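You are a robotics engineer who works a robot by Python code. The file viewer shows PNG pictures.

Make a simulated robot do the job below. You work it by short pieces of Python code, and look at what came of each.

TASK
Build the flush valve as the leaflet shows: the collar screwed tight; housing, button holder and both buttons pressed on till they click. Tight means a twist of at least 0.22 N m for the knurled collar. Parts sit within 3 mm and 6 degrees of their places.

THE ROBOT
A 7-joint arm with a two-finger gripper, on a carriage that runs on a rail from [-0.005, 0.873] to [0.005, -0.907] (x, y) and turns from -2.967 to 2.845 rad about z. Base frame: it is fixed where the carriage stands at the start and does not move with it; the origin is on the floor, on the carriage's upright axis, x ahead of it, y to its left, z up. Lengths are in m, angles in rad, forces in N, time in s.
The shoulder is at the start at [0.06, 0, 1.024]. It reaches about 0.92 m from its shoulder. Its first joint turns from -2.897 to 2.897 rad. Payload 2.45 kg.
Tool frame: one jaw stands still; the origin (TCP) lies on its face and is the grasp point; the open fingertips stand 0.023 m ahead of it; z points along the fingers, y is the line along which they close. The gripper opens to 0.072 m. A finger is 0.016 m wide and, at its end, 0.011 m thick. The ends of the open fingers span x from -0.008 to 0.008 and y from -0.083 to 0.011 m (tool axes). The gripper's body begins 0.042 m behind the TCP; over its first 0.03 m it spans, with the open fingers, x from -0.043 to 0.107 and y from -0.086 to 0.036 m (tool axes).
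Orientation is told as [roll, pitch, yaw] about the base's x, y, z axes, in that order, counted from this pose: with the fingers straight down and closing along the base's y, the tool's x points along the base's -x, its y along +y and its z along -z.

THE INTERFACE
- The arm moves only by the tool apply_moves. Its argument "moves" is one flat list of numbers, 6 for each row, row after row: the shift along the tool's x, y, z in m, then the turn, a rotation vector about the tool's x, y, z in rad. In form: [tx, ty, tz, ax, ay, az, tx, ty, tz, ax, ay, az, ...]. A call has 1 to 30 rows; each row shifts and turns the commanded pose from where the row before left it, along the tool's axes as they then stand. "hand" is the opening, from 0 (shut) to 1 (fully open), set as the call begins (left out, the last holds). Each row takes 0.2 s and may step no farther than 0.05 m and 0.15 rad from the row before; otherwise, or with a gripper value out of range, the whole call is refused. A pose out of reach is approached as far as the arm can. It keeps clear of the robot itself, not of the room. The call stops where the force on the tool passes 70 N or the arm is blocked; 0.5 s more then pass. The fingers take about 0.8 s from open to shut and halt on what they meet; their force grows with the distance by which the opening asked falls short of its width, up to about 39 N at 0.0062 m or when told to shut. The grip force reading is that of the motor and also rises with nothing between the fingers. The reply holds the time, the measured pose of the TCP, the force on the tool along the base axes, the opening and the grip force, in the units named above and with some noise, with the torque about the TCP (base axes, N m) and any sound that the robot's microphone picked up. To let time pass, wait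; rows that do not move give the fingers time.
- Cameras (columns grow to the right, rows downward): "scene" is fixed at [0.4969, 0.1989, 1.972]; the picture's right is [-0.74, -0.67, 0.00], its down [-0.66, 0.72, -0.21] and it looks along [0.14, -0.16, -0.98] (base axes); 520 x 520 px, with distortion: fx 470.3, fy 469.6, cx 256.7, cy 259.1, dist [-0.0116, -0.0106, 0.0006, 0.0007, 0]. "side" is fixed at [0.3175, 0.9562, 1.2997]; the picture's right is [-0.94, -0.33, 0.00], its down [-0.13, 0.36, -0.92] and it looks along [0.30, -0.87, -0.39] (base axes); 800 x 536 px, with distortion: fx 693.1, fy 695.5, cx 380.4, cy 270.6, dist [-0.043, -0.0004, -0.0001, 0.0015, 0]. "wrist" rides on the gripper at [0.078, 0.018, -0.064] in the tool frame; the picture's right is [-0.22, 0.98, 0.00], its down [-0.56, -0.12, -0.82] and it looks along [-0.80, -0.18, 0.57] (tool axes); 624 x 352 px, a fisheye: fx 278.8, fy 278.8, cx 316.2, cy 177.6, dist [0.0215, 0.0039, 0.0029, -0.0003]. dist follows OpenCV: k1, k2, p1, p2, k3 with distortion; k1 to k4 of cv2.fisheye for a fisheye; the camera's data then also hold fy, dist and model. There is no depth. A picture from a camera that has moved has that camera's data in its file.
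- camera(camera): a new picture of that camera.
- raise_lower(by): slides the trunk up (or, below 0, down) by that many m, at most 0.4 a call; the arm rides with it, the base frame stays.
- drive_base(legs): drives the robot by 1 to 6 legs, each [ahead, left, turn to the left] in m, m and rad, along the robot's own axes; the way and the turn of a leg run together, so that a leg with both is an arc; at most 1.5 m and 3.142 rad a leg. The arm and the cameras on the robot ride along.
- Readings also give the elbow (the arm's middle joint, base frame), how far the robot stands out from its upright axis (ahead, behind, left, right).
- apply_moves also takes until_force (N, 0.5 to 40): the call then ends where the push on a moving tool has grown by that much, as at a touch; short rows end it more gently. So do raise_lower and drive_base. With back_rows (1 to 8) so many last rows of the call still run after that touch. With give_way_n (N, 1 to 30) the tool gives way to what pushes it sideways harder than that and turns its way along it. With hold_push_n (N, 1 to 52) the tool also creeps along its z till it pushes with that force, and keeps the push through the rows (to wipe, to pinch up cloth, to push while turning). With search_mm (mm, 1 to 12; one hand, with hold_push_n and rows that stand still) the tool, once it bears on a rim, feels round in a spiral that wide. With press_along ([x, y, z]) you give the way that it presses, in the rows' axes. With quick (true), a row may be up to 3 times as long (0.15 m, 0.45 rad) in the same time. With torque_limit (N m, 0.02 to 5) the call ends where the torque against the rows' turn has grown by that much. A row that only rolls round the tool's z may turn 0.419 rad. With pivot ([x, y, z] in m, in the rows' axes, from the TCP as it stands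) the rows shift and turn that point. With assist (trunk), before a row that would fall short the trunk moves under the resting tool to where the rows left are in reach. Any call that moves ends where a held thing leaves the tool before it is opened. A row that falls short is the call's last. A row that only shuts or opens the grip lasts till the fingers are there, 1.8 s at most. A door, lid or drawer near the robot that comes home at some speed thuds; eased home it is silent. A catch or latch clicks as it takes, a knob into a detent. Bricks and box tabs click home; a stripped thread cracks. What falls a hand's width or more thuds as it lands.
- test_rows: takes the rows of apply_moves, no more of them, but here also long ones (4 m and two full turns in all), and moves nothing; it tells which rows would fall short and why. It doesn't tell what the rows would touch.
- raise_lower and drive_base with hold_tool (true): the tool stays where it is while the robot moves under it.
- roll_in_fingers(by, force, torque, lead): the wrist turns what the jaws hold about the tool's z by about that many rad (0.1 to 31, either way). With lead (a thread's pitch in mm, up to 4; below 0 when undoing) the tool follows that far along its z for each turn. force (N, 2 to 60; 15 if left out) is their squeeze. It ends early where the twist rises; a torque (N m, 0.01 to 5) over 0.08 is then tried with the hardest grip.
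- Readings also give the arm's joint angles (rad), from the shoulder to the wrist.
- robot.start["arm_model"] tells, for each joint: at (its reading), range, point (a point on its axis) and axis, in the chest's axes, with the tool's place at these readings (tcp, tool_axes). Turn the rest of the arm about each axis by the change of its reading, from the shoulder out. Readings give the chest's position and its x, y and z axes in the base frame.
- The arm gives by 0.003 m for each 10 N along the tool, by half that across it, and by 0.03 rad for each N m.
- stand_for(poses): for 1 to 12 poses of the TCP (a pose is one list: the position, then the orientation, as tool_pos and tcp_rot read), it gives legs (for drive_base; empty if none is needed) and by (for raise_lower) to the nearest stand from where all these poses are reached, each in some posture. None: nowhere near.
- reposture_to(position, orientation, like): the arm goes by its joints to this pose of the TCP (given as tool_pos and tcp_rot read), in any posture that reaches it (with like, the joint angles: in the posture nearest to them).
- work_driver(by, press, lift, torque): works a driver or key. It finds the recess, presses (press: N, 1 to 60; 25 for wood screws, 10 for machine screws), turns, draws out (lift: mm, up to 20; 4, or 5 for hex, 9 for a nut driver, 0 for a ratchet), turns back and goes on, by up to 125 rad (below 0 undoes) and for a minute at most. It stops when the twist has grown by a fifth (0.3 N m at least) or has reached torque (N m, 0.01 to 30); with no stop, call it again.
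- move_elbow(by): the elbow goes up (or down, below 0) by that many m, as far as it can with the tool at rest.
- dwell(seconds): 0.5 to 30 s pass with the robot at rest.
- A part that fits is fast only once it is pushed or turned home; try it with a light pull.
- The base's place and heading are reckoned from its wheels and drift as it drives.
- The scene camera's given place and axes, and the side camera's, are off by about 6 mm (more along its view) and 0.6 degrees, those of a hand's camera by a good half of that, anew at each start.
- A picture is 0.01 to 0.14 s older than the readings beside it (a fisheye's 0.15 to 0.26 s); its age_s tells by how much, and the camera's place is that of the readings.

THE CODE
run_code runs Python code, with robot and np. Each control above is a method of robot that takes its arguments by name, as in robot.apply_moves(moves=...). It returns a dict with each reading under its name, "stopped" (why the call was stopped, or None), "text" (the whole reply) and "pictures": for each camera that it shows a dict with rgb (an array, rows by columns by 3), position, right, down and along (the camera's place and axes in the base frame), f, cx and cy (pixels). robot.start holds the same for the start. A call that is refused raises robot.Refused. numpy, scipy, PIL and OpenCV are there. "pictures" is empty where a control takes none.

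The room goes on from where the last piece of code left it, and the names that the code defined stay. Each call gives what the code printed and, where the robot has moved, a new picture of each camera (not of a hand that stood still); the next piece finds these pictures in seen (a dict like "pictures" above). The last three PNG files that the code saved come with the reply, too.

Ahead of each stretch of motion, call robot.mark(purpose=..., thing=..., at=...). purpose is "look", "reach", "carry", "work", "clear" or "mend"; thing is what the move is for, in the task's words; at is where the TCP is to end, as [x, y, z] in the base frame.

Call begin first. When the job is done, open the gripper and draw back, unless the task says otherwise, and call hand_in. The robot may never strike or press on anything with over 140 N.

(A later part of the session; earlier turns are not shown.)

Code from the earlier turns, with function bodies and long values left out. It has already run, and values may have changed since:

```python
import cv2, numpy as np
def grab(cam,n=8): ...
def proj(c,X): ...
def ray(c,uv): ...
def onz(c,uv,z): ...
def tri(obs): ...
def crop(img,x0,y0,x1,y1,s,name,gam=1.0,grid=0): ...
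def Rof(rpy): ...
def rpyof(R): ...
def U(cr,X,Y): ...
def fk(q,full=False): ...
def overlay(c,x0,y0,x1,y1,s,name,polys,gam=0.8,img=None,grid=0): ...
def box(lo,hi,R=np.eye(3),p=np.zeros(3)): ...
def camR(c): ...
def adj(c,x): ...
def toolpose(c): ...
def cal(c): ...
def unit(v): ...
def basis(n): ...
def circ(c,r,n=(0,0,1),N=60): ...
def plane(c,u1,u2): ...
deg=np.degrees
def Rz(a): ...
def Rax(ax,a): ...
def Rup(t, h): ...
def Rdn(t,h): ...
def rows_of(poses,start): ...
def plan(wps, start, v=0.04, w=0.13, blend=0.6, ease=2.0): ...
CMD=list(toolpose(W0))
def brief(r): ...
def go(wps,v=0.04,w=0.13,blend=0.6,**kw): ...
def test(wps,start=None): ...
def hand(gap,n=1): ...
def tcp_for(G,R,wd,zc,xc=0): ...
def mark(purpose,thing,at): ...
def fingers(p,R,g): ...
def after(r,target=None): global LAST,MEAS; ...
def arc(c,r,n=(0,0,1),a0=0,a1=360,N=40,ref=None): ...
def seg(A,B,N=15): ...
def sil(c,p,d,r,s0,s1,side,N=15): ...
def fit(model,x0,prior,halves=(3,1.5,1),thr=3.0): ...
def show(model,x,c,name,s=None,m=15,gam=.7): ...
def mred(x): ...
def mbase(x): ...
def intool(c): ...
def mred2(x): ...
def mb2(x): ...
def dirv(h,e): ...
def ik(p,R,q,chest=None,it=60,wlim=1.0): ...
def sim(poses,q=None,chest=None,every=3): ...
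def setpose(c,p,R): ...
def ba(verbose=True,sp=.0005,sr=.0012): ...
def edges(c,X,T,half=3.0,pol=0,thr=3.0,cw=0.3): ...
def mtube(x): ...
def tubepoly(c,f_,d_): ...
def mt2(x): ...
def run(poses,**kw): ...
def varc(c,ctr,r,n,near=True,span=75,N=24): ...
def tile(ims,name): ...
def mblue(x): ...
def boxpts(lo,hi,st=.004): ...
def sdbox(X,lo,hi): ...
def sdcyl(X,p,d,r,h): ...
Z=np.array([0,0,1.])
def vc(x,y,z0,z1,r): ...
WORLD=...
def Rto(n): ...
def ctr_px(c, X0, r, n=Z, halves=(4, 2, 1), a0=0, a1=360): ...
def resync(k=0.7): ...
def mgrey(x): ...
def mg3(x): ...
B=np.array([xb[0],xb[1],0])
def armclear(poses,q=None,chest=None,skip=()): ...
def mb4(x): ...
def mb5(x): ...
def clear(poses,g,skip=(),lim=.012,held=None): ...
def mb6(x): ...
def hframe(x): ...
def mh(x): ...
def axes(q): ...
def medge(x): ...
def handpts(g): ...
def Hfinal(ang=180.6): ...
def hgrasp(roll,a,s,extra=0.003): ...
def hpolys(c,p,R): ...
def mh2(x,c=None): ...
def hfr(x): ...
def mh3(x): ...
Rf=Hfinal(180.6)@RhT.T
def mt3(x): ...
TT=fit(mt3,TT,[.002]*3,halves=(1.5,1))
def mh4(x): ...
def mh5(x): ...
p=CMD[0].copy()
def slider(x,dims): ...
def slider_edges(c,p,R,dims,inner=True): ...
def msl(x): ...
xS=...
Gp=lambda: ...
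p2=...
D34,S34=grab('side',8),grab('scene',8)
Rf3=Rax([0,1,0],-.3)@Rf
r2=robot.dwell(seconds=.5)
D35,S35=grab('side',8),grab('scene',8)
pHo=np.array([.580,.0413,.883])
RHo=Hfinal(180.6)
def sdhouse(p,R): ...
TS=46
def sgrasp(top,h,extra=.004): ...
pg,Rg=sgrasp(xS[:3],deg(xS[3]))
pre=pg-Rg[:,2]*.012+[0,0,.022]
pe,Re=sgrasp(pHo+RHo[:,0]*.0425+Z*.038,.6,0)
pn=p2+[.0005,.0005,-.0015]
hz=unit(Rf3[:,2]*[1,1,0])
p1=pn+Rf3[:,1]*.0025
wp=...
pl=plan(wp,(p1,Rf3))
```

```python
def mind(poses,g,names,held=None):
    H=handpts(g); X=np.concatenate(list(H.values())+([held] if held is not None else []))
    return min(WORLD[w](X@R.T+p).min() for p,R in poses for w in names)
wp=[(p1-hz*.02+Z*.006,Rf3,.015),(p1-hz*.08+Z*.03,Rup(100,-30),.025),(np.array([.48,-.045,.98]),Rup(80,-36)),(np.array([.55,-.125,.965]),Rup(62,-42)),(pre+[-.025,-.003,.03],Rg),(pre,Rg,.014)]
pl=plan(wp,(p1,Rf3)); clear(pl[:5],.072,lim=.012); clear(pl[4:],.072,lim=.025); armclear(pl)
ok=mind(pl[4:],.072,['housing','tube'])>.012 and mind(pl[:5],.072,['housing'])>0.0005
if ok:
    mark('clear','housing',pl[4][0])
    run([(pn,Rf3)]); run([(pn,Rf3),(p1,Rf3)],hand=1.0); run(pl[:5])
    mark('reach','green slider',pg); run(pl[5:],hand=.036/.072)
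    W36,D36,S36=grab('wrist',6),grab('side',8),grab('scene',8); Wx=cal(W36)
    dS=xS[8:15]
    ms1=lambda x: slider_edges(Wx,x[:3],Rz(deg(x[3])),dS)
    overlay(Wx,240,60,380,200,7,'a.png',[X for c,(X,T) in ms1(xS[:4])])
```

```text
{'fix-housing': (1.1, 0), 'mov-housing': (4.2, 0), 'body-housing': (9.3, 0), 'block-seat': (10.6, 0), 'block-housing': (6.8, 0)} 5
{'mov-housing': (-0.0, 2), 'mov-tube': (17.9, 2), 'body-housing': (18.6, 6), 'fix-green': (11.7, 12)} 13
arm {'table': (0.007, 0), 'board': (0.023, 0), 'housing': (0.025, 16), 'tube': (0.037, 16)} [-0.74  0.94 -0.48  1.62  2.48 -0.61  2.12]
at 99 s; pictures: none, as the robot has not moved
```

```python
wp=[(p1-hz*.02+Z*.006,Rf3,.015),(p1-hz*.09+Z*.035,Rup(100,-28),.025),(np.array([.465,-.055,.985]),Rup(80,-30)),(np.array([.54,-.135,.965]),Rup(62,-38)),(pre+[-.025,-.003,.03],Rg),(pre,Rg,.014)]
pl=plan(wp,(p1,Rf3)); clear(pl[:5],.072,lim=.012); clear(pl[4:],.072,lim=.025); armclear(pl)
ok=mind(pl[4:],.072,['housing','tube'])>.012 and mind(pl[:5],.072,['housing'])>0.0005
if ok:
    mark('clear','housing',pl[4][0])
    run([(pn,Rf3)]); run([(pn,Rf3),(p1,Rf3)],hand=1.0); run(pl[:5])
    mark('reach','green slider',pg); run(pl[5:],hand=.036/.072)
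    W36,D36,S36=grab('wrist',6),grab('side',8),grab('scene',8); Wx=cal(W36)
    dS=xS[8:15]
    ms1=lambda x: slider_edges(Wx,x[:3],Rz(deg(x[3])),dS)
    overlay(Wx,240,60,380,200,7,'a.png',[X for c,(X,T) in ms1(xS[:4])])
```

```text
{'fix-housing': (1.1, 0), 'mov-housing': (4.2, 0), 'body-housing': (9.3, 0), 'block-seat': (10.6, 0), 'block-housing': (6.8, 0)} 5
{'mov-housing': (14.0, 3), 'fix-green': (11.7, 13)} 14
arm {'table': (0.007, 0), 'board': (0.023, 0), 'housing': (0.025, 17), 'tube': (0.037, 17)} [-0.74  0.94 -0.48  1.62  2.48 -0.61  2.12]
time_s: 99.6 | tool_pos: [0.5508, 0.0192, 0.9366] | tcp_rot: [-3.117, 1.212, -0.491] | wrist_force: [0.7, -0.3, 0.9] | moment: [0.08, -0.04, -0.02] | finger_gap: 0.0652 | grasp_force: 38.0 | joint angles: [-1.564, 1.59, -1.168, 1.651, 2.407, -1.0, 2.913] | joints allow a turn about the tool's z of: [0.524, -6.283] | chest position: [0.0011, -0.3054, 1.0216] | heard: pop
  meas [0.5507 0.0214 0.9358] err mm [0.1 0.2 1.5] deg [ 0.14 -0.16 -0.12]
time_s: 100.8 | tool_pos: [0.55, 0.0183, 0.9349] | tcp_rot: [-3.114, 1.212, -0.487] | wrist_force: [0.3, -0.1, -2.0] | moment: [0.01, 0.0, 0.02] | finger_gap: 0.0718 | grasp_force: 0.0 | joint angles: [-1.567, 1.593, -1.169, 1.658, 2.407, -0.997, 2.916] | joints allow a turn about the tool's z of: [0.524, -6.283] | chest position: [0.0011, -0.3054, 1.0215] | heard: snap
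  meas [0.55   0.0205 0.9353] err mm [0.5 1.5 1.1] deg [ 0.24 -0.31 -0.05]
time_s: 102.4 | tool_pos: [0.4807, 0.0538, 0.9643] | tcp_rot: [3.135, 1.376, -0.503] | wrist_force: [-0.1, 0.2, 0.0] | moment: [-0.01, 0.0, 0.01] | finger_gap: 0.0718 | grasp_force: 0.1 | joint angles: [-1.724, 1.393, -1.105, 1.773, 2.431, -0.984, 2.789] | joints allow a turn about the tool's z of: [0.524, -6.283] | chest position: [0.0011, -0.3055, 1.0215]
  meas [0.481  0.0545 0.9644] err mm [ 0.3  0.  -0.6] deg [-0.09 -0.13 -0.14]
time_s: 105.3 | tool_pos: [0.6654, -0.1618, 0.8881] | tcp_rot: [0.001, 0.801, 2.358] | wrist_force: [-0.5, -0.1, -0.8] | moment: [-0.01, -0.01, -0.02] | finger_gap: 0.0357 | grasp_force: 0.1 | joint angles: [-0.763, 0.948, -0.515, 1.616, 2.517, -0.59, 2.089] | joints allow a turn about the tool's z of: [1.222, -5.76] | chest position: [0.0012, -0.3054, 1.0218]
  meas [ 0.6653 -0.1617  0.8902] err mm [-0.7  0.4  0.7] deg [ 0.02  0.03 -0.12]
at 105 s; pictures: scene, wrist, side, a.png
```

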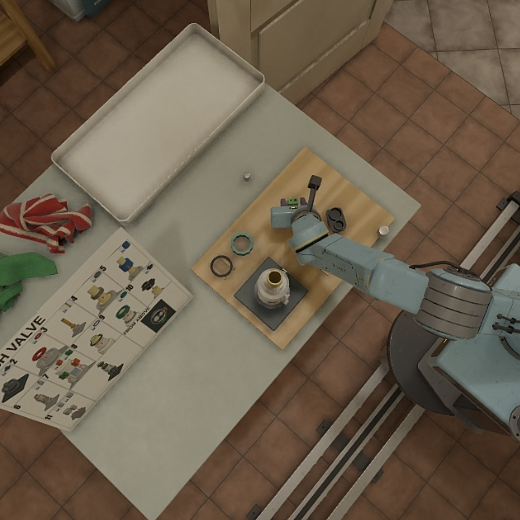

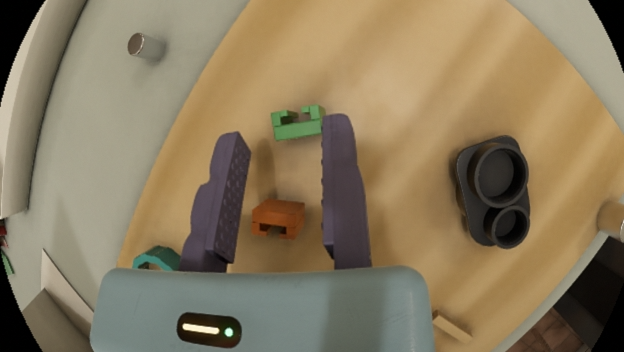

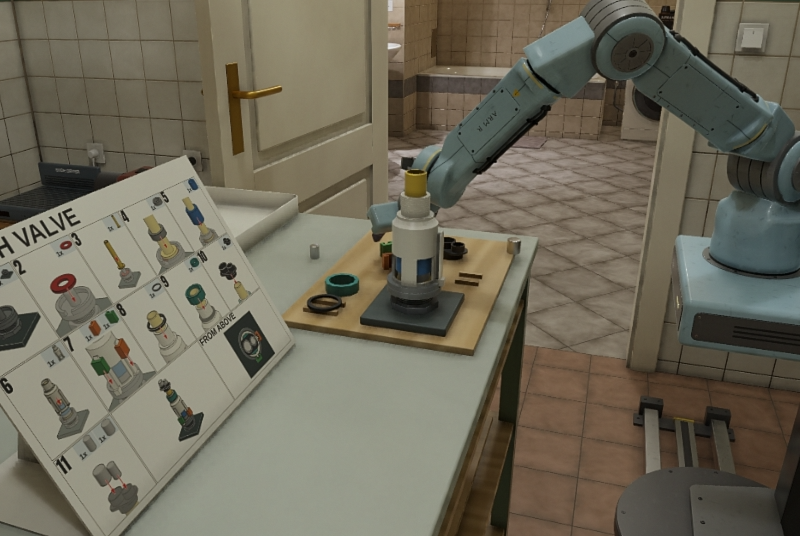

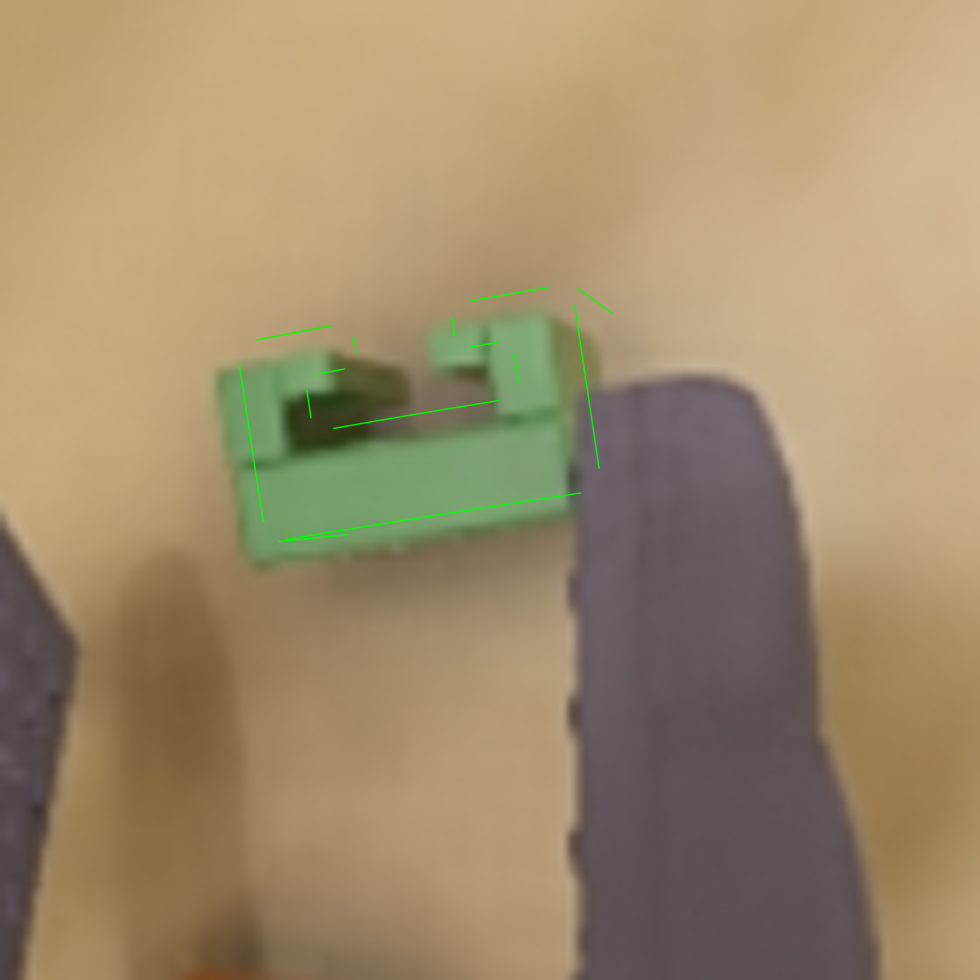

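```python
g0=onz(Wx,U((240,60,7),403,441),.8574)[0]
xG=fit(ms1,np.r_[g0,xS[3]],[.002,.002,.0005,.03],halves=(2,1.5,1)); gCMD=xG[:3]-toolpose(W36)[0]+CMD[0]; print(gCMD,deg(xG[3]))
Sx,Dx=cal(S36),cal(D36)
def mh6(x):
    a=unit([x[3],x[4],1]); p=x[:3]
    return [(Dx,sil(Dx,p,a,.021,.11,.132,1)),(Dx,sil(Dx,p,a,.021,.11,.132,-1)),(Dx,sil(Dx,p,a,.0332,.05,.09,1,8)),(Dx,sil(Dx,p,a,.0332,.02,.09,-1,15)),
      (Sx,arc(p+a*.093,.0332,a,-70,30)),(Dx,arc(p+a*.093,.0332,a,40,170)),(Dx,arc(p+a*.136,.021,a,40,170))]
xq=fit(mh6,np.r_[B[:2],.883,0,0],[.002]*3+[.004,.004],halves=(1.5,1))
Rn=Rup(0,-45); pn=tcp_for([.580,.0418,.996+.023],Rn,.042+.005,0)
pl=plan([(CMD[0]+[-.005,.005,.05],Rup(38,-45),.025),(np.array([.61,-.05,1.085]),Rup(8,-45)),(pn+[0,0,.07],Rn),(pn+[0,0,.032],Rn,.014)],CMD)
clear(pl,.054,lim=.025); armclear(pl)
if mind(pl,.054,['housing','tube'])>.005:
    mark('mend','housing',pn); run(pl,hand=.054/.072)
    W37,D37=grab('wrist',6),grab('side',6); Wx=cal(W37)
    overlay(Wx,150,0,420,270,4,'a.png',hpolys(Wx,pHo,RHo)+[circ(TT,.0122)],1.0)
tile([crop(D36,370,160,480,320,6,None,.7),crop(S36,245,255,310,320,13,None,.7)],'b.png')
```

```text
fit [ 0.6922 -0.1651  0.8571 -0.8057] sd [0.0001 0.0001 0.0005 0.0061] med px 0.23 n [7, 8, 8, 4, 4, 5, 2, 3, 3, 2, 3, 3, 10, 10]
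[ 0.69289356 -0.16549448  0.85641588] -46.16224689128382
fit [ 0.5802  0.0418  0.8829  0.0009 -0.0138] sd [0.0003 0.0008 0.0004 0.0029 0.01  ] med px 0.13 n [14, 14, 7, 15, 37, 40, 32]
{'fix-green': (18.0, 0), 'fix-tube': (8.2, 11), 'mov-tube': (15.5, 11), 'fix-housing': (9.3, 13), 'mov-housing': (13.4, 13)} 14
arm {'tube': (0.037, 0), 'housing': (0.031, 0)} [-0.    1.07  1.41  1.26  2.72 -1.93  2.63]
time_s: 108.6 | tool_pos: [0.5629, 0.0247, 1.0523] | tcp_rot: [-0.005, 0.001, 2.354] | wrist_force: [-1.0, 0.7, 0.5] | moment: [-0.02, -0.01, -0.03] | finger_gap: 0.054 | grasp_force: 0.0 | joint angles: [-0.037, 0.967, 1.215, 1.265, 2.8, -1.765, 2.48] | joints allow a turn about the tool's z of: [0.524, -6.283] | chest position: [0.0012, -0.3054, 1.0214]
  meas [0.5633 0.0265 1.0522] err mm [-0.1  1.3  1.2] deg [ 0.03 -0.18 -0.12]
at 109 s; pictures: scene, wrist, side, a.png, b.png
```

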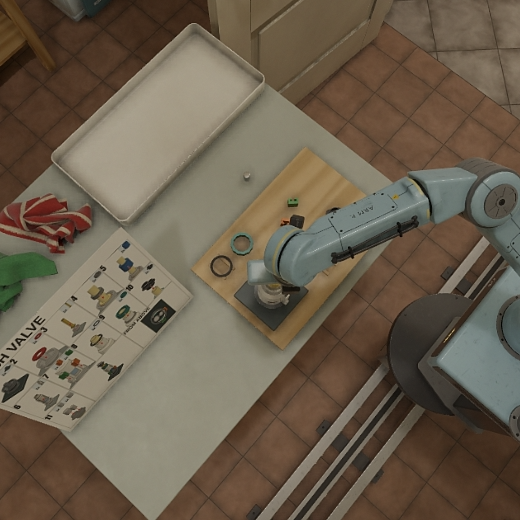

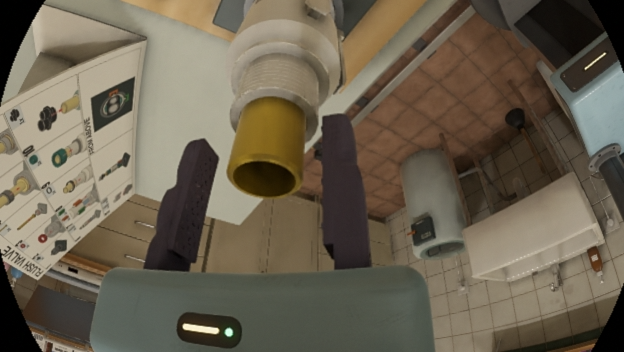

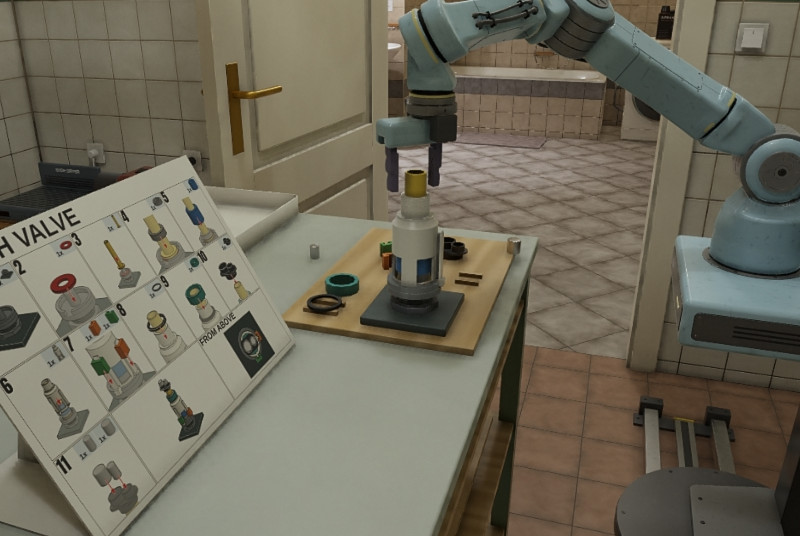

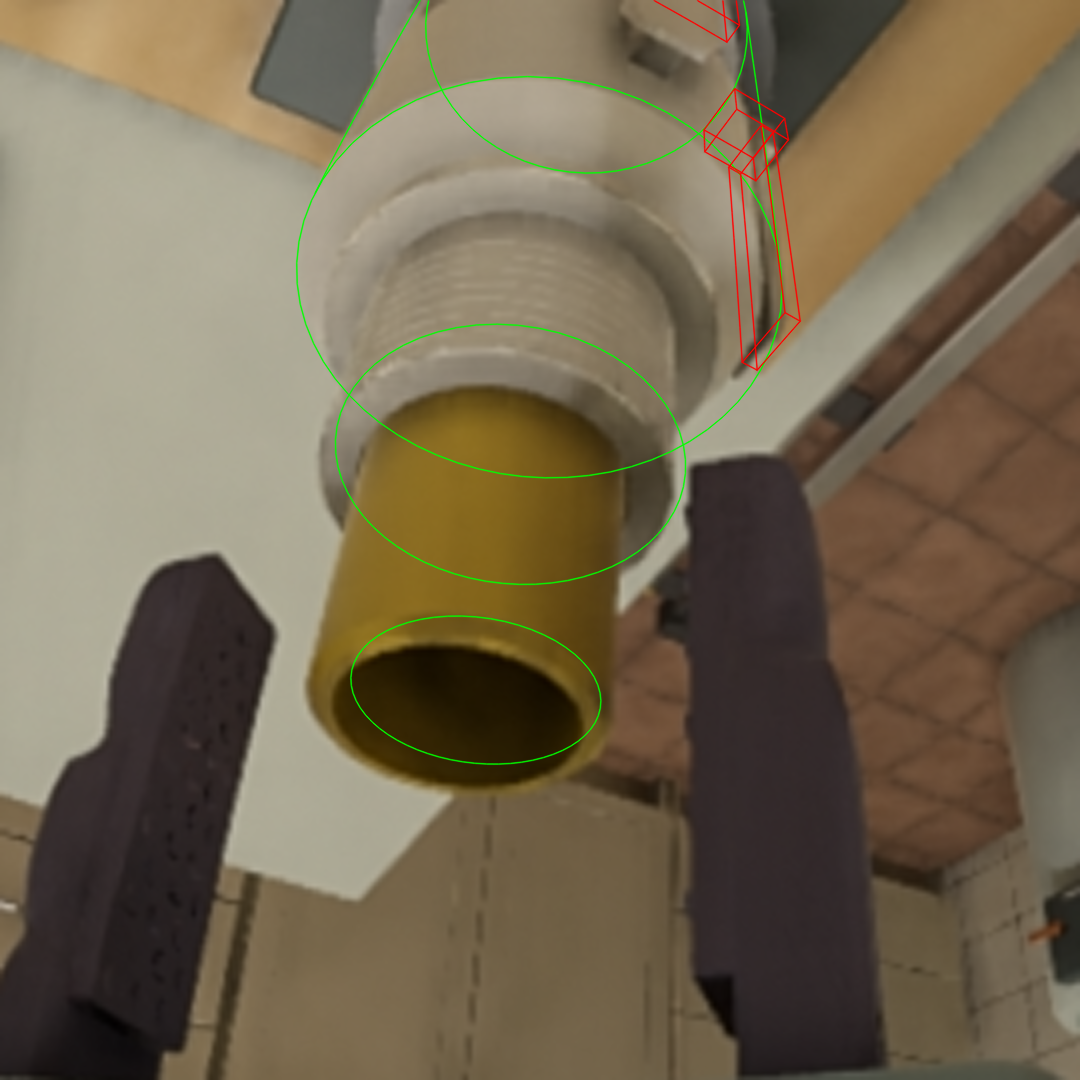

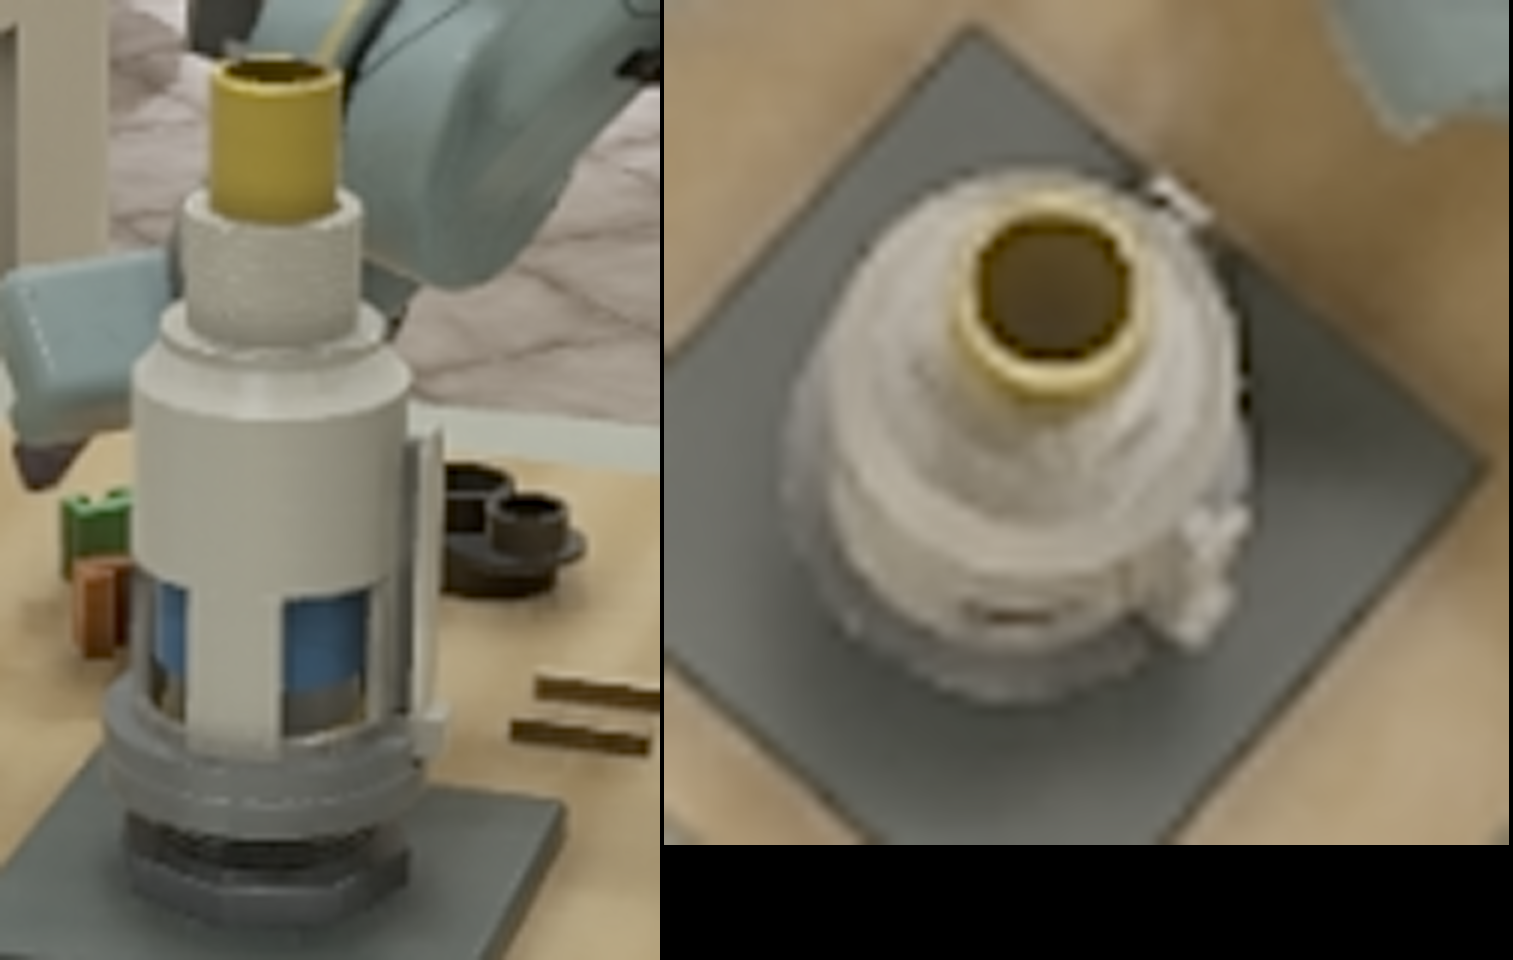

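```python
def mneck(x): return [(Wx,arc([x[0],x[1],x[2]+.0324],.0122)),(Wx,varc(Wx,x,.021,Z,True,80)),(Wx,sil(Wx,x,Z,.015,.003,.028,1)),(Wx,sil(Wx,x,Z,.015,.003,.028,-1))]
xn=fit(mneck,[.5785,.045,1.019],[.003,.003,.001],halves=(3,2,1)); nC=xn-toolpose(W37)[0]+CMD[0]; print(nC); show(mneck,xn,Wx,'a.png')
pn=tcp_for([nC[0],nC[1],1.018],Rn,.042,0)
go([(pn+Rn[:,1]*.002+[0,0,.02],Rn),(pn+Rn[:,1]*.0015+[0,0,.004],Rn),(pn+Rn[:,1]*.0003,Rn,.003)],v=.012,blend=.3)
hand(.034,3)
```

```text
fit [0.5803 0.0445 1.0203] sd [0.0001 0.0001 0.0001] med px 0.23 n [33, 18, 4, 14]
[0.58034979 0.04318587 1.01907608]
a.png (214, 71, 7)
time_s: 110.1 | tool_pos: [0.5647, 0.0266, 1.0175] | tcp_rot: [-0.005, 0.001, 2.354] | wrist_force: [-0.4, 0.3, -0.1] | moment: [0.0, 0.01, 0.01] | finger_gap: 0.054 | grasp_force: 0.1 | joint angles: [-0.033, 1.016, 1.213, 1.304, 2.724, -1.705, 2.485] | joints allow a turn about the tool's z of: [0.698, -6.283] | chest position: [0.0022, -0.3061, 1.0217] | heard: pop
  meas [0.5659 0.0288 1.0179] err mm [ 0.6  0.6 -0.1] deg [ 0.11 -0.19 -0.2 ]
time_s: 111.2 | tool_pos: [0.565, 0.0269, 1.0174] | tcp_rot: [-0.005, 0.001, 2.354] | wrist_force: [-0.3, 1.0, 0.9] | mean force: [0.46, 0.4, -0.2] | moment: [0.01, 0.01, 0.02] | finger_gap: 0.04 | grasp_force: 38.0 | joint angles: [-0.035, 1.016, 1.211, 1.3, 2.724, -1.705, 2.485] | joints allow a turn about the tool's z of: [0.698, -6.283] | chest position: [0.0022, -0.3061, 1.0217] | heard: snap
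  meas [0.5662 0.029  1.0178] err mm [ 0.9  0.9 -0.2] deg [ 0.1  -0.19 -0.19]
at 111 s; pictures: scene, wrist, side, a.png
```

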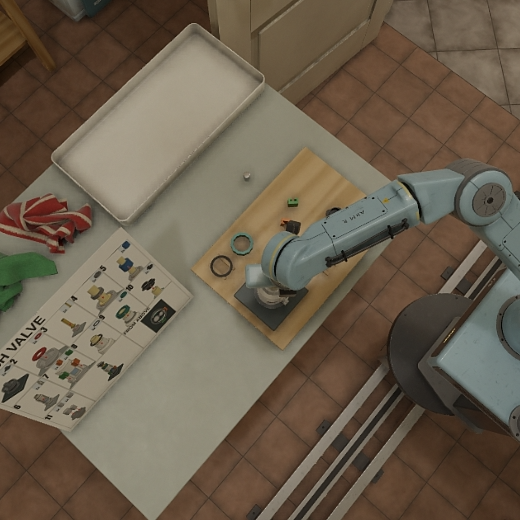

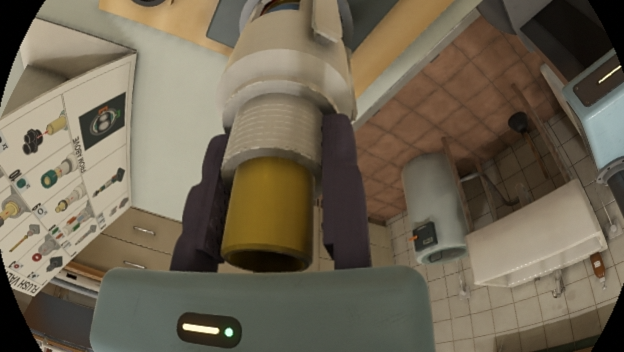

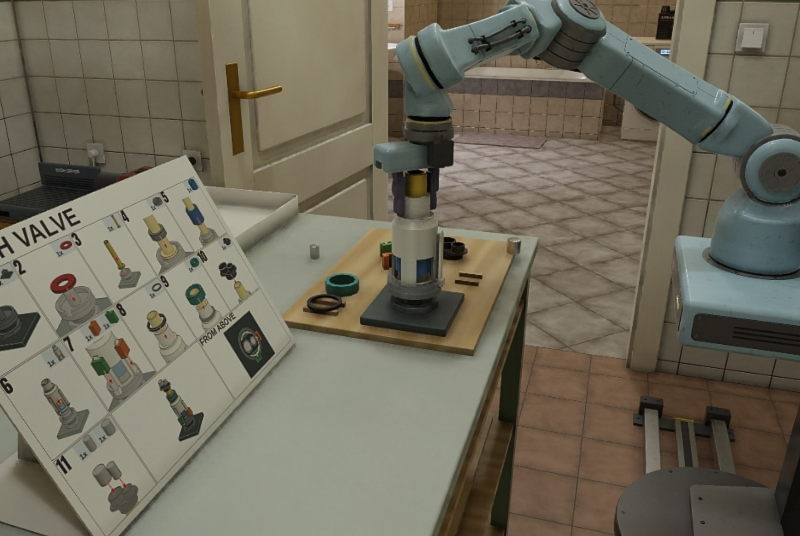

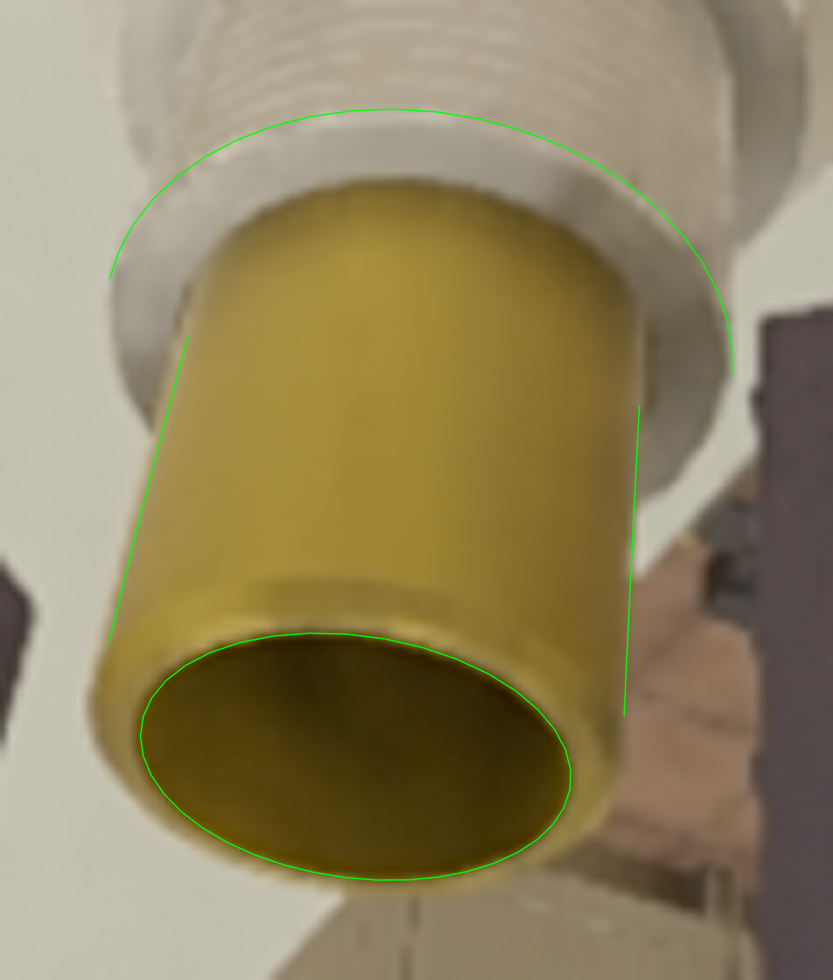

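```python
pn=CMD[0].copy()
mark('work','housing',pn)
r=go([(pn+[0,0,.004],Rn,.001),(pn+[0,0,.024],Rn,.005)],blend=0,until_force=5)
D38,S38=grab('side',8),grab('scene',4); Dx=cal(D38)
def hz_():
    f=lambda x:[a for a in mh6(np.r_[.5802,.0418,x[0],0,-.0138]) if a[0] is Dx][4:5]
    return fit(f,[.883+CMD[0][2]-pn[2]],[.003],halves=(2,1))
hz_(); print(CMD[0]-pn)
```

```text
time_s: 112.4 | tool_pos: [0.5651, 0.0269, 1.0174] | tcp_rot: [-0.005, 0.001, 2.354] | wrist_force: [0.8, 0.8, 0.0] | moment: [0.02, 0.03, -0.01] | finger_gap: 0.04 | grasp_force: 37.8 | joint angles: [-0.035, 1.016, 1.21, 1.3, 2.726, -1.703, 2.484] | joints allow a turn about the tool's z of: [0.698, -6.283] | chest position: [0.0022, -0.3061, 1.0217] | stopped in row 3: the force on the tool changed by as much as was asked; the commanded pose now lies on the row's line, as far along as the tool got
  meas [0.5662 0.029  1.0178] err mm [  0.9   0.9 -24.2] deg [ 0.11 -0.19 -0.19]
  STOP: stopped in row 3: the force on the tool changed by as much as was asked; the commanded pose now lies on the row's line, as far along as the tool got [0.5662 0.029  1.0178]
  CMD [0.5653 0.0281 1.018 ]
fit [0.8827] sd [0.0001] med px 0.1 n [33]
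[0. 0. 0.]
at 112 s; pictures: scene, wrist, side
```

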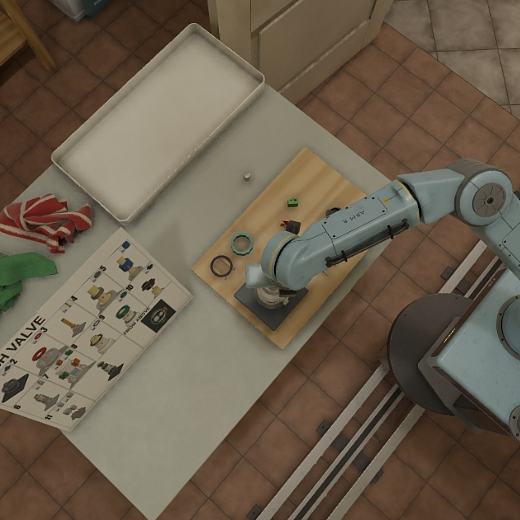

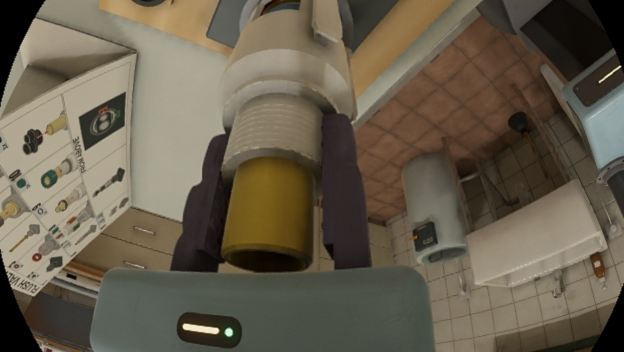

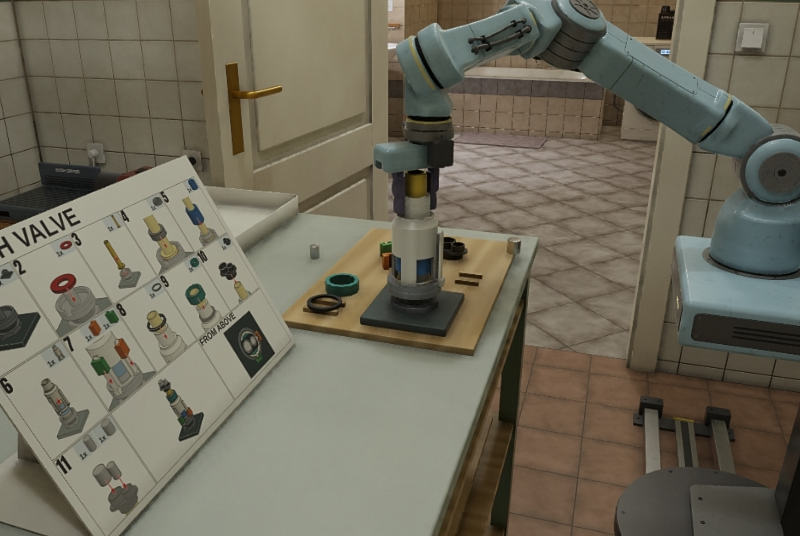

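```python
r=go([(pn+[0,0,-.016],Rn)],v=.002,blend=0,until_force=32); print(CMD[0]-pn); hz_
pn2=CMD[0].copy()
if r['stopped']:
    r=go([(pn2+[0,0,.005],Rn,.001)],blend=0,until_force=5); print(CMD[0]-pn)
D38=grab('side',8); Dx=cal(D38); pn=CMD[0].copy(); hz_()
```

```text
time_s: 115.0 | tool_pos: [0.5649, 0.0267, 1.017] | tcp_rot: [-0.012, -0.001, 2.357] | wrist_force: [0.3, 0.5, 2.1] | moment: [0.15, -0.13, 0.04] | finger_gap: 0.04 | grasp_force: 38.4 | joint angles: [-0.033, 1.007, 1.201, 1.309, 2.721, -1.681, 2.471] | joints allow a turn about the tool's z of: [0.698, -6.283] | chest position: [0.0021, -0.3062, 1.0214] | stopped in row 9: the force on the tool changed by as much as was asked; the commanded pose now lies on the row's line, as far along as the tool got
  meas [0.5661 0.028  1.0174] err mm [ 0.9 -0.1 15.4] deg [ 0.4  -0.43 -0.07]
  STOP: stopped in row 9: the force on the tool changed by as much as was asked; the commanded pose now lies on the row's line, as far along as the tool got [0.5661 0.028  1.0174]
  CMD [0.5653 0.0281 1.0172]
[ 0.         0.        -0.0008055]
time_s: 116.9 | tool_pos: [0.5661, 0.0287, 1.0189] | tcp_rot: [-0.007, 0.0, 2.357] | wrist_force: [-0.5, -0.1, 1.8] | moment: [-0.02, 0.01, -0.01] | finger_gap: 0.04 | grasp_force: 38.0 | joint angles: [-0.037, 1.005, 1.196, 1.304, 2.731, -1.688, 2.47] | joints allow a turn about the tool's z of: [0.698, -6.283] | chest position: [0.0021, -0.3062, 1.0218] | heard: pop | stopped in row 6: the force on the tool changed by as much as was asked; the commanded pose now lies on the row's line, as far along as the tool got
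  meas [0.567  0.0285 1.0185] err mm [ 1.7  0.4 -3.7] deg [ 0.19 -0.41 -0.02]
  STOP: stopped in row 6: the force on the tool changed by as much as was asked; the commanded pose now lies on the row's line, as far along as the tool got [0.567  0.0285 1.0185]
  CMD [0.5653 0.0281 1.0187]
[0.        0.        0.0007015]
fit [0.8836] sd [0.0001] med px 0.09 n [38]
at 117 s; pictures: scene, wrist, side
```

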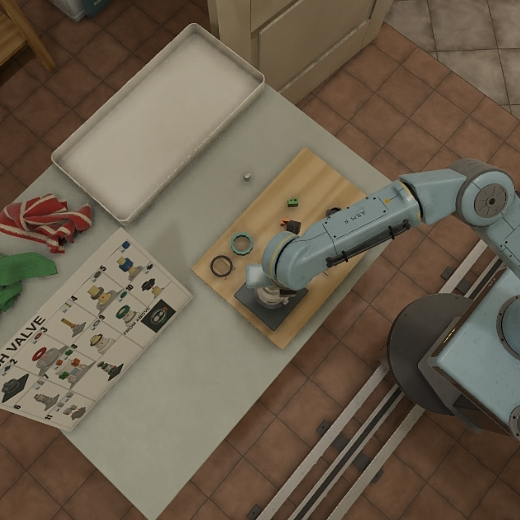

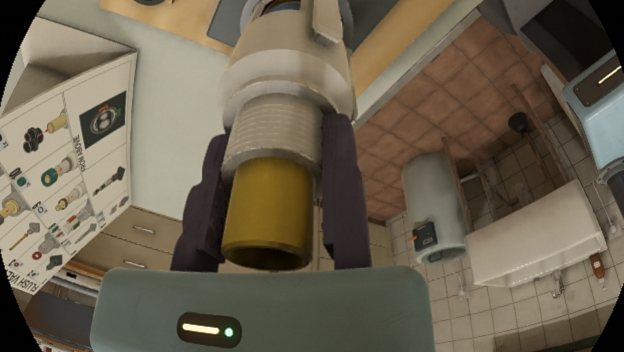

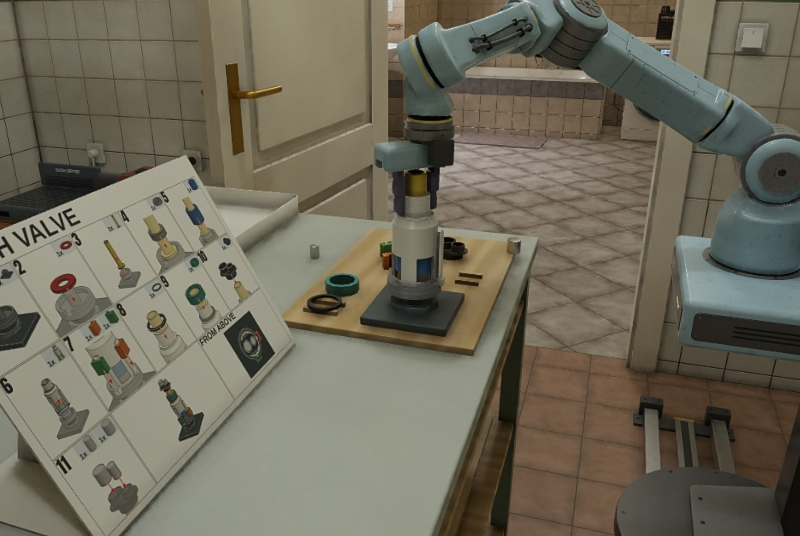

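```python
pn=CMD[0].copy(); pn[2]=1.0175
mark('mend','housing',pn+[0,0,.04])
go([(pn+[0,0,.04],Rn)],v=.008,blend=.3)
D39=grab('side',8); Dx=cal(D39); hz_()
mark('mend','housing',pn)
go([(pn+[0,0,.014],Rn)],v=.008,blend=.3)
r=go([(pn+[0,0,.003],Rn)],v=.003,blend=0,until_force=5)
if not r['stopped']:
    r=go([(pn+[0,0,-.010],Rn)],v=.002,blend=0,until_force=38)
D39=grab('side',8); Dx=cal(D39)
fit(lambda x:[a for a in mh6(np.r_[.5802,.0418,x[0],0,-.0138]) if a[0] is Dx][4:5],[.883],[.003],halves=(2,1))
```

```text
time_s: 118.3 | tool_pos: [0.5648, 0.0271, 1.0559] | tcp_rot: [0.001, 0.0, 2.356] | wrist_force: [0.3, -0.9, -1.1] | moment: [-0.01, -0.02, -0.01] | finger_gap: 0.04 | grasp_force: 38.2 | joint angles: [-0.058, 0.953, 1.182, 1.234, 2.833, -1.775, 2.461] | joints allow a turn about the tool's z of: [0.524, -6.283] | chest position: [0.0022, -0.3061, 1.0217]
  meas [0.5656 0.0283 1.0573] err mm [ 0.3  0.2 -0.2] deg [-0.17  0.06  0.02]
fit [0.9213] sd [0.0001] med px 0.13 n [34]
time_s: 119.7 | tool_pos: [0.5649, 0.0277, 1.0311] | tcp_rot: [0.001, 0.0, 2.356] | wrist_force: [0.3, -0.5, -0.3] | moment: [-0.03, 0.03, 0.01] | finger_gap: 0.04 | grasp_force: 38.1 | joint angles: [-0.045, 0.988, 1.192, 1.279, 2.77, -1.724, 2.47] | joints allow a turn about the tool's z of: [0.524, -6.283] | chest position: [0.0023, -0.3061, 1.0215]
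  meas [0.5663 0.0293 1.0304] err mm [ 1.1  1.2 -1.1] deg [-0.21 -0.09 -0.06]
time_s: 120.9 | tool_pos: [0.5665, 0.0272, 1.0189] | tcp_rot: [0.0, 0.0, 2.356] | wrist_force: [0.0, -0.6, -0.9] | moment: [0.03, 0.0, 0.03] | finger_gap: 0.04 | grasp_force: 38.2 | joint angles: [-0.042, 1.0, 1.185, 1.297, 2.745, -1.695, 2.464] | joints allow a turn about the tool's z of: [0.698, -6.283] | chest position: [0.0023, -0.3061, 1.0215]
  meas [0.5667 0.0291 1.0198] err mm [ 1.4  1.  -0.7] deg [-0.09  0.01 -0.02]
time_s: 122.6 | tool_pos: [0.5652, 0.0259, 1.0168] | tcp_rot: [-0.006, 0.002, 2.356] | wrist_force: [3.7, -1.2, 22.1] | moment: [0.0, 0.11, 0.04] | finger_gap: 0.04 | grasp_force: 37.7 | joint angles: [-0.042, 1.002, 1.182, 1.302, 2.737, -1.681, 2.461] | joints allow a turn about the tool's z of: [0.698, -6.283] | chest position: [0.0007, -0.307, 1.0215] | heard: snap
  meas [0.5668 0.0277 1.0174] err mm [ 1.5 -0.4  9.9] deg [ 0.11 -0.26  0.  ]
fit [0.8827] sd [0.0001] med px 0.07 n [37]
at 123 s; pictures: scene, wrist, side
```

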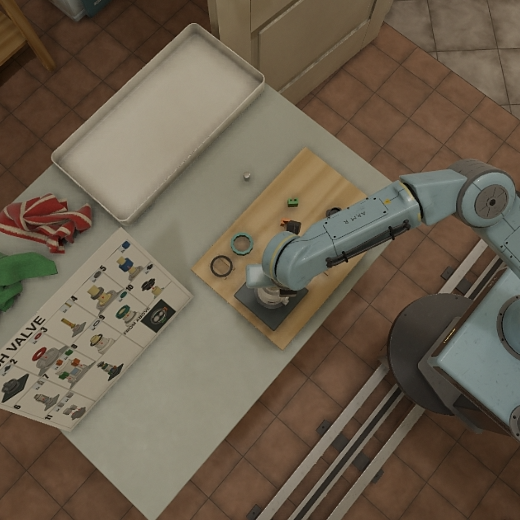

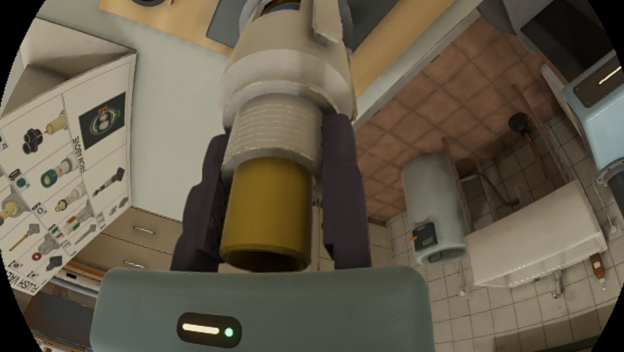

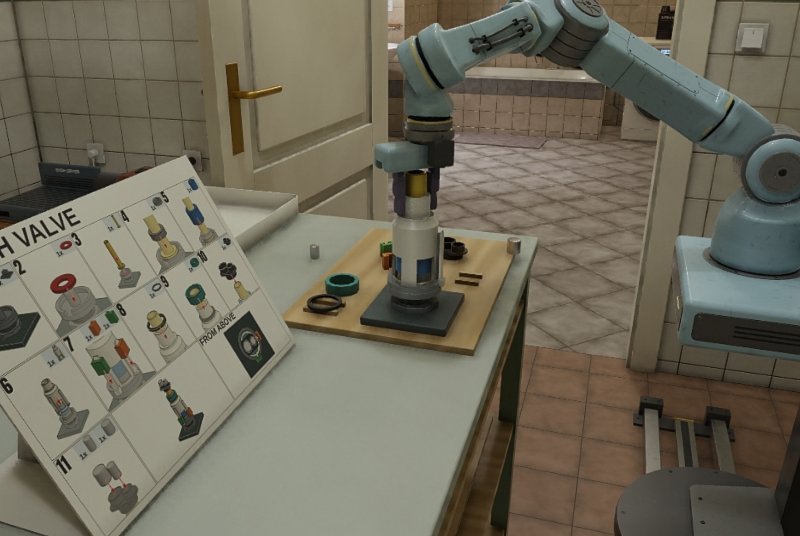

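```python
mark('work','housing',pn)
r=run(plan([(pn,Rn,.003),(pn+[0,0,.002],Rn,.001)],CMD,blend=0)+[(pn+[0,0,.002],Rn)]*3)
if not r.get('heard'):
    r=run(plan([(pn+[0,0,.0047],Rn,.001)],CMD,blend=0)+[(pn+[0,0,.0047],Rn)]*4)
D40=grab('side',8); Dx=cal(D40)
fit(lambda x:[a for a in mh6(np.r_[.5802,.0418,x[0],0,-.0138]) if a[0] is Dx][4:5],[.884],[.003],halves=(3,1))
```

```text
time_s: 124.5 | tool_pos: [0.5654, 0.026, 1.0169] | tcp_rot: [-0.005, 0.0, 2.356] | wrist_force: [-1.9, -2.3, -2.9] | mean force: [-1.23, -0.83, -3.16] | moment: [0.16, -0.13, -0.02] | finger_gap: 0.04 | grasp_force: 38.4 | joint angles: [-0.042, 0.997, 1.178, 1.304, 2.742, -1.677, 2.457] | joints allow a turn about the tool's z of: [0.698, -6.283] | chest position: [0.0031, -0.3062, 1.0225]
  meas [0.5669 0.0278 1.0175] err mm [ 1.6 -0.4 -2. ] deg [ 0.07 -0.19  0.01]
time_s: 126.0 | tool_pos: [0.5649, 0.0276, 1.0215] | tcp_rot: [0.002, 0.002, 2.357] | wrist_force: [0.6, 0.7, -0.3] | mean force: [-0.05, -0.32, -0.67] | moment: [-0.01, -0.07, -0.04] | finger_gap: 0.04 | grasp_force: 38.0 | joint angles: [-0.049, 0.991, 1.173, 1.293, 2.758, -1.693, 2.459] | joints allow a turn about the tool's z of: [0.698, -6.283] | chest position: [0.0031, -0.3062, 1.0225] | heard: pop
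  meas [0.5668 0.0281 1.0221] err mm [ 1.5 -0.  -0.1] deg [-0.19 -0.08 -0.01]
fit [0.886] sd [0.0001] med px 0.1 n [40]
at 126 s; pictures: scene, wrist, side
```

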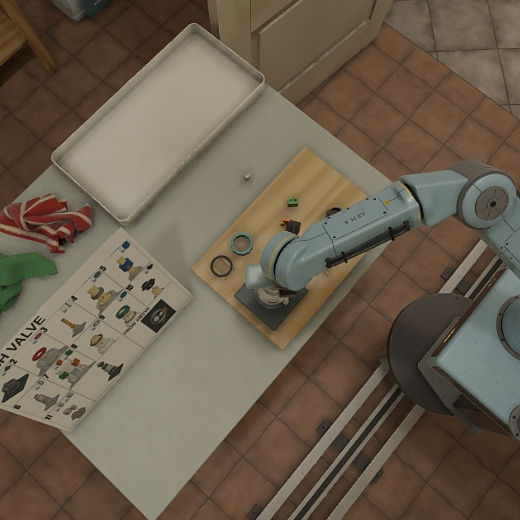

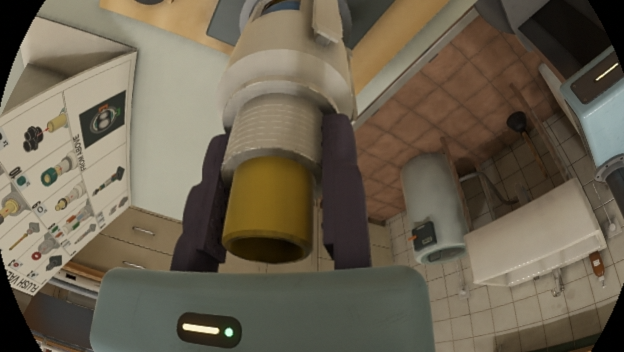

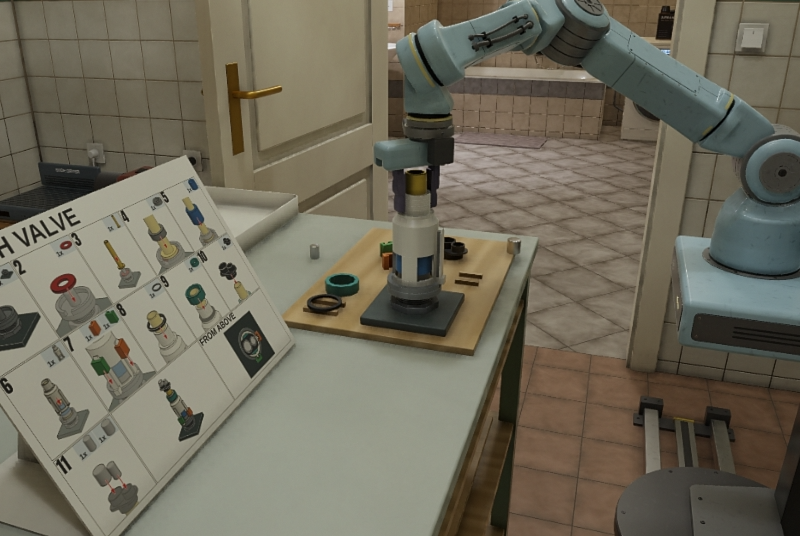

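```python
mark('mend','housing',pn)
pn=pn+[0,-.0003,0]
go([(pn+[0,0,.016],Rn)],v=.006,blend=0)
r=go([(pn+[0,0,.003],Rn,.004),(pn+[0,0,-.010],Rn,.002)],blend=0,until_force=38)
mark('work','housing',pn)
r=run(plan([(pn,Rn,.003),(pn+[0,0,.0017],Rn,.001)],CMD,blend=0)+[(pn+[0,0,.0017],Rn)]*3)
r=run([(pn+[0,0,-.0003],Rn)]*3)
D40=grab('side',8); Dx=cal(D40)
fit(lambda x:[a for a in mh6(np.r_[.5802,.0418,x[0],0,-.0138]) if a[0] is Dx][4:5],[.883],[.003],halves=(3,1))
```

```text
time_s: 126.8 | tool_pos: [0.5645, 0.0275, 1.0329] | tcp_rot: [0.002, 0.0, 2.358] | wrist_force: [0.6, -0.5, -0.3] | moment: [-0.01, 0.0, -0.02] | finger_gap: 0.04 | grasp_force: 37.9 | joint angles: [-0.044, 0.986, 1.194, 1.281, 2.772, -1.724, 2.47] | joints allow a turn about the tool's z of: [0.524, -6.283] | chest position: [0.003, -0.3063, 1.0229]
  meas [0.5653 0.0272 1.0311] err mm [ 0.  -0.6 -2.4] deg [-0.16 -0.02  0.07]
time_s: 129.3 | tool_pos: [0.564, 0.027, 1.0211] | tcp_rot: [-0.004, 0.004, 2.357] | wrist_force: [2.5, -0.8, 32.0] | moment: [-0.19, 0.14, 0.03] | finger_gap: 0.04 | grasp_force: 38.7 | joint angles: [-0.045, 0.997, 1.18, 1.295, 2.747, -1.691, 2.463] | joints allow a turn about the tool's z of: [0.698, -6.283] | chest position: [0.0015, -0.3065, 1.0229]
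  meas [0.5654 0.0278 1.022 ] err mm [ 0.1  0.  14.5] deg [-0.02 -0.32 -0.11]
time_s: 131.1 | tool_pos: [0.5659, 0.0276, 1.0211] | tcp_rot: [0.005, -0.001, 2.356] | wrist_force: [0.0, -0.2, 7.0] | mean force: [-0.38, -0.27, 6.22] | moment: [-0.03, 0.12, 0.0] | finger_gap: 0.04 | grasp_force: 37.9 | joint angles: [-0.047, 0.993, 1.175, 1.292, 2.759, -1.695, 2.457] | joints allow a turn about the tool's z of: [0.698, -6.283] | chest position: [0.0019, -0.3065, 1.0225]
  meas [0.566  0.0281 1.0212] err mm [0.8 0.3 2. ] deg [-0.17  0.21 -0.  ]
time_s: 131.8 | tool_pos: [0.566, 0.0278, 1.0211] | tcp_rot: [0.007, -0.001, 2.356] | wrist_force: [-0.3, -0.1, 11.9] | mean force: [0.14, 0.45, 9.77] | moment: [-0.1, 0.23, 0.02] | finger_gap: 0.04 | grasp_force: 38.3 | joint angles: [-0.049, 0.995, 1.171, 1.286, 2.761, -1.698, 2.457] | joints allow a turn about the tool's z of: [0.698, -6.283] | chest position: [0.0018, -0.3066, 1.0226]
  meas [0.5662 0.0283 1.0211] err mm [0.9 0.5 3.9] deg [-0.26  0.27 -0.01]
fit [0.8802] sd [0.0008] med px 0.28 n [2]
at 132 s; pictures: scene, wrist, side
```

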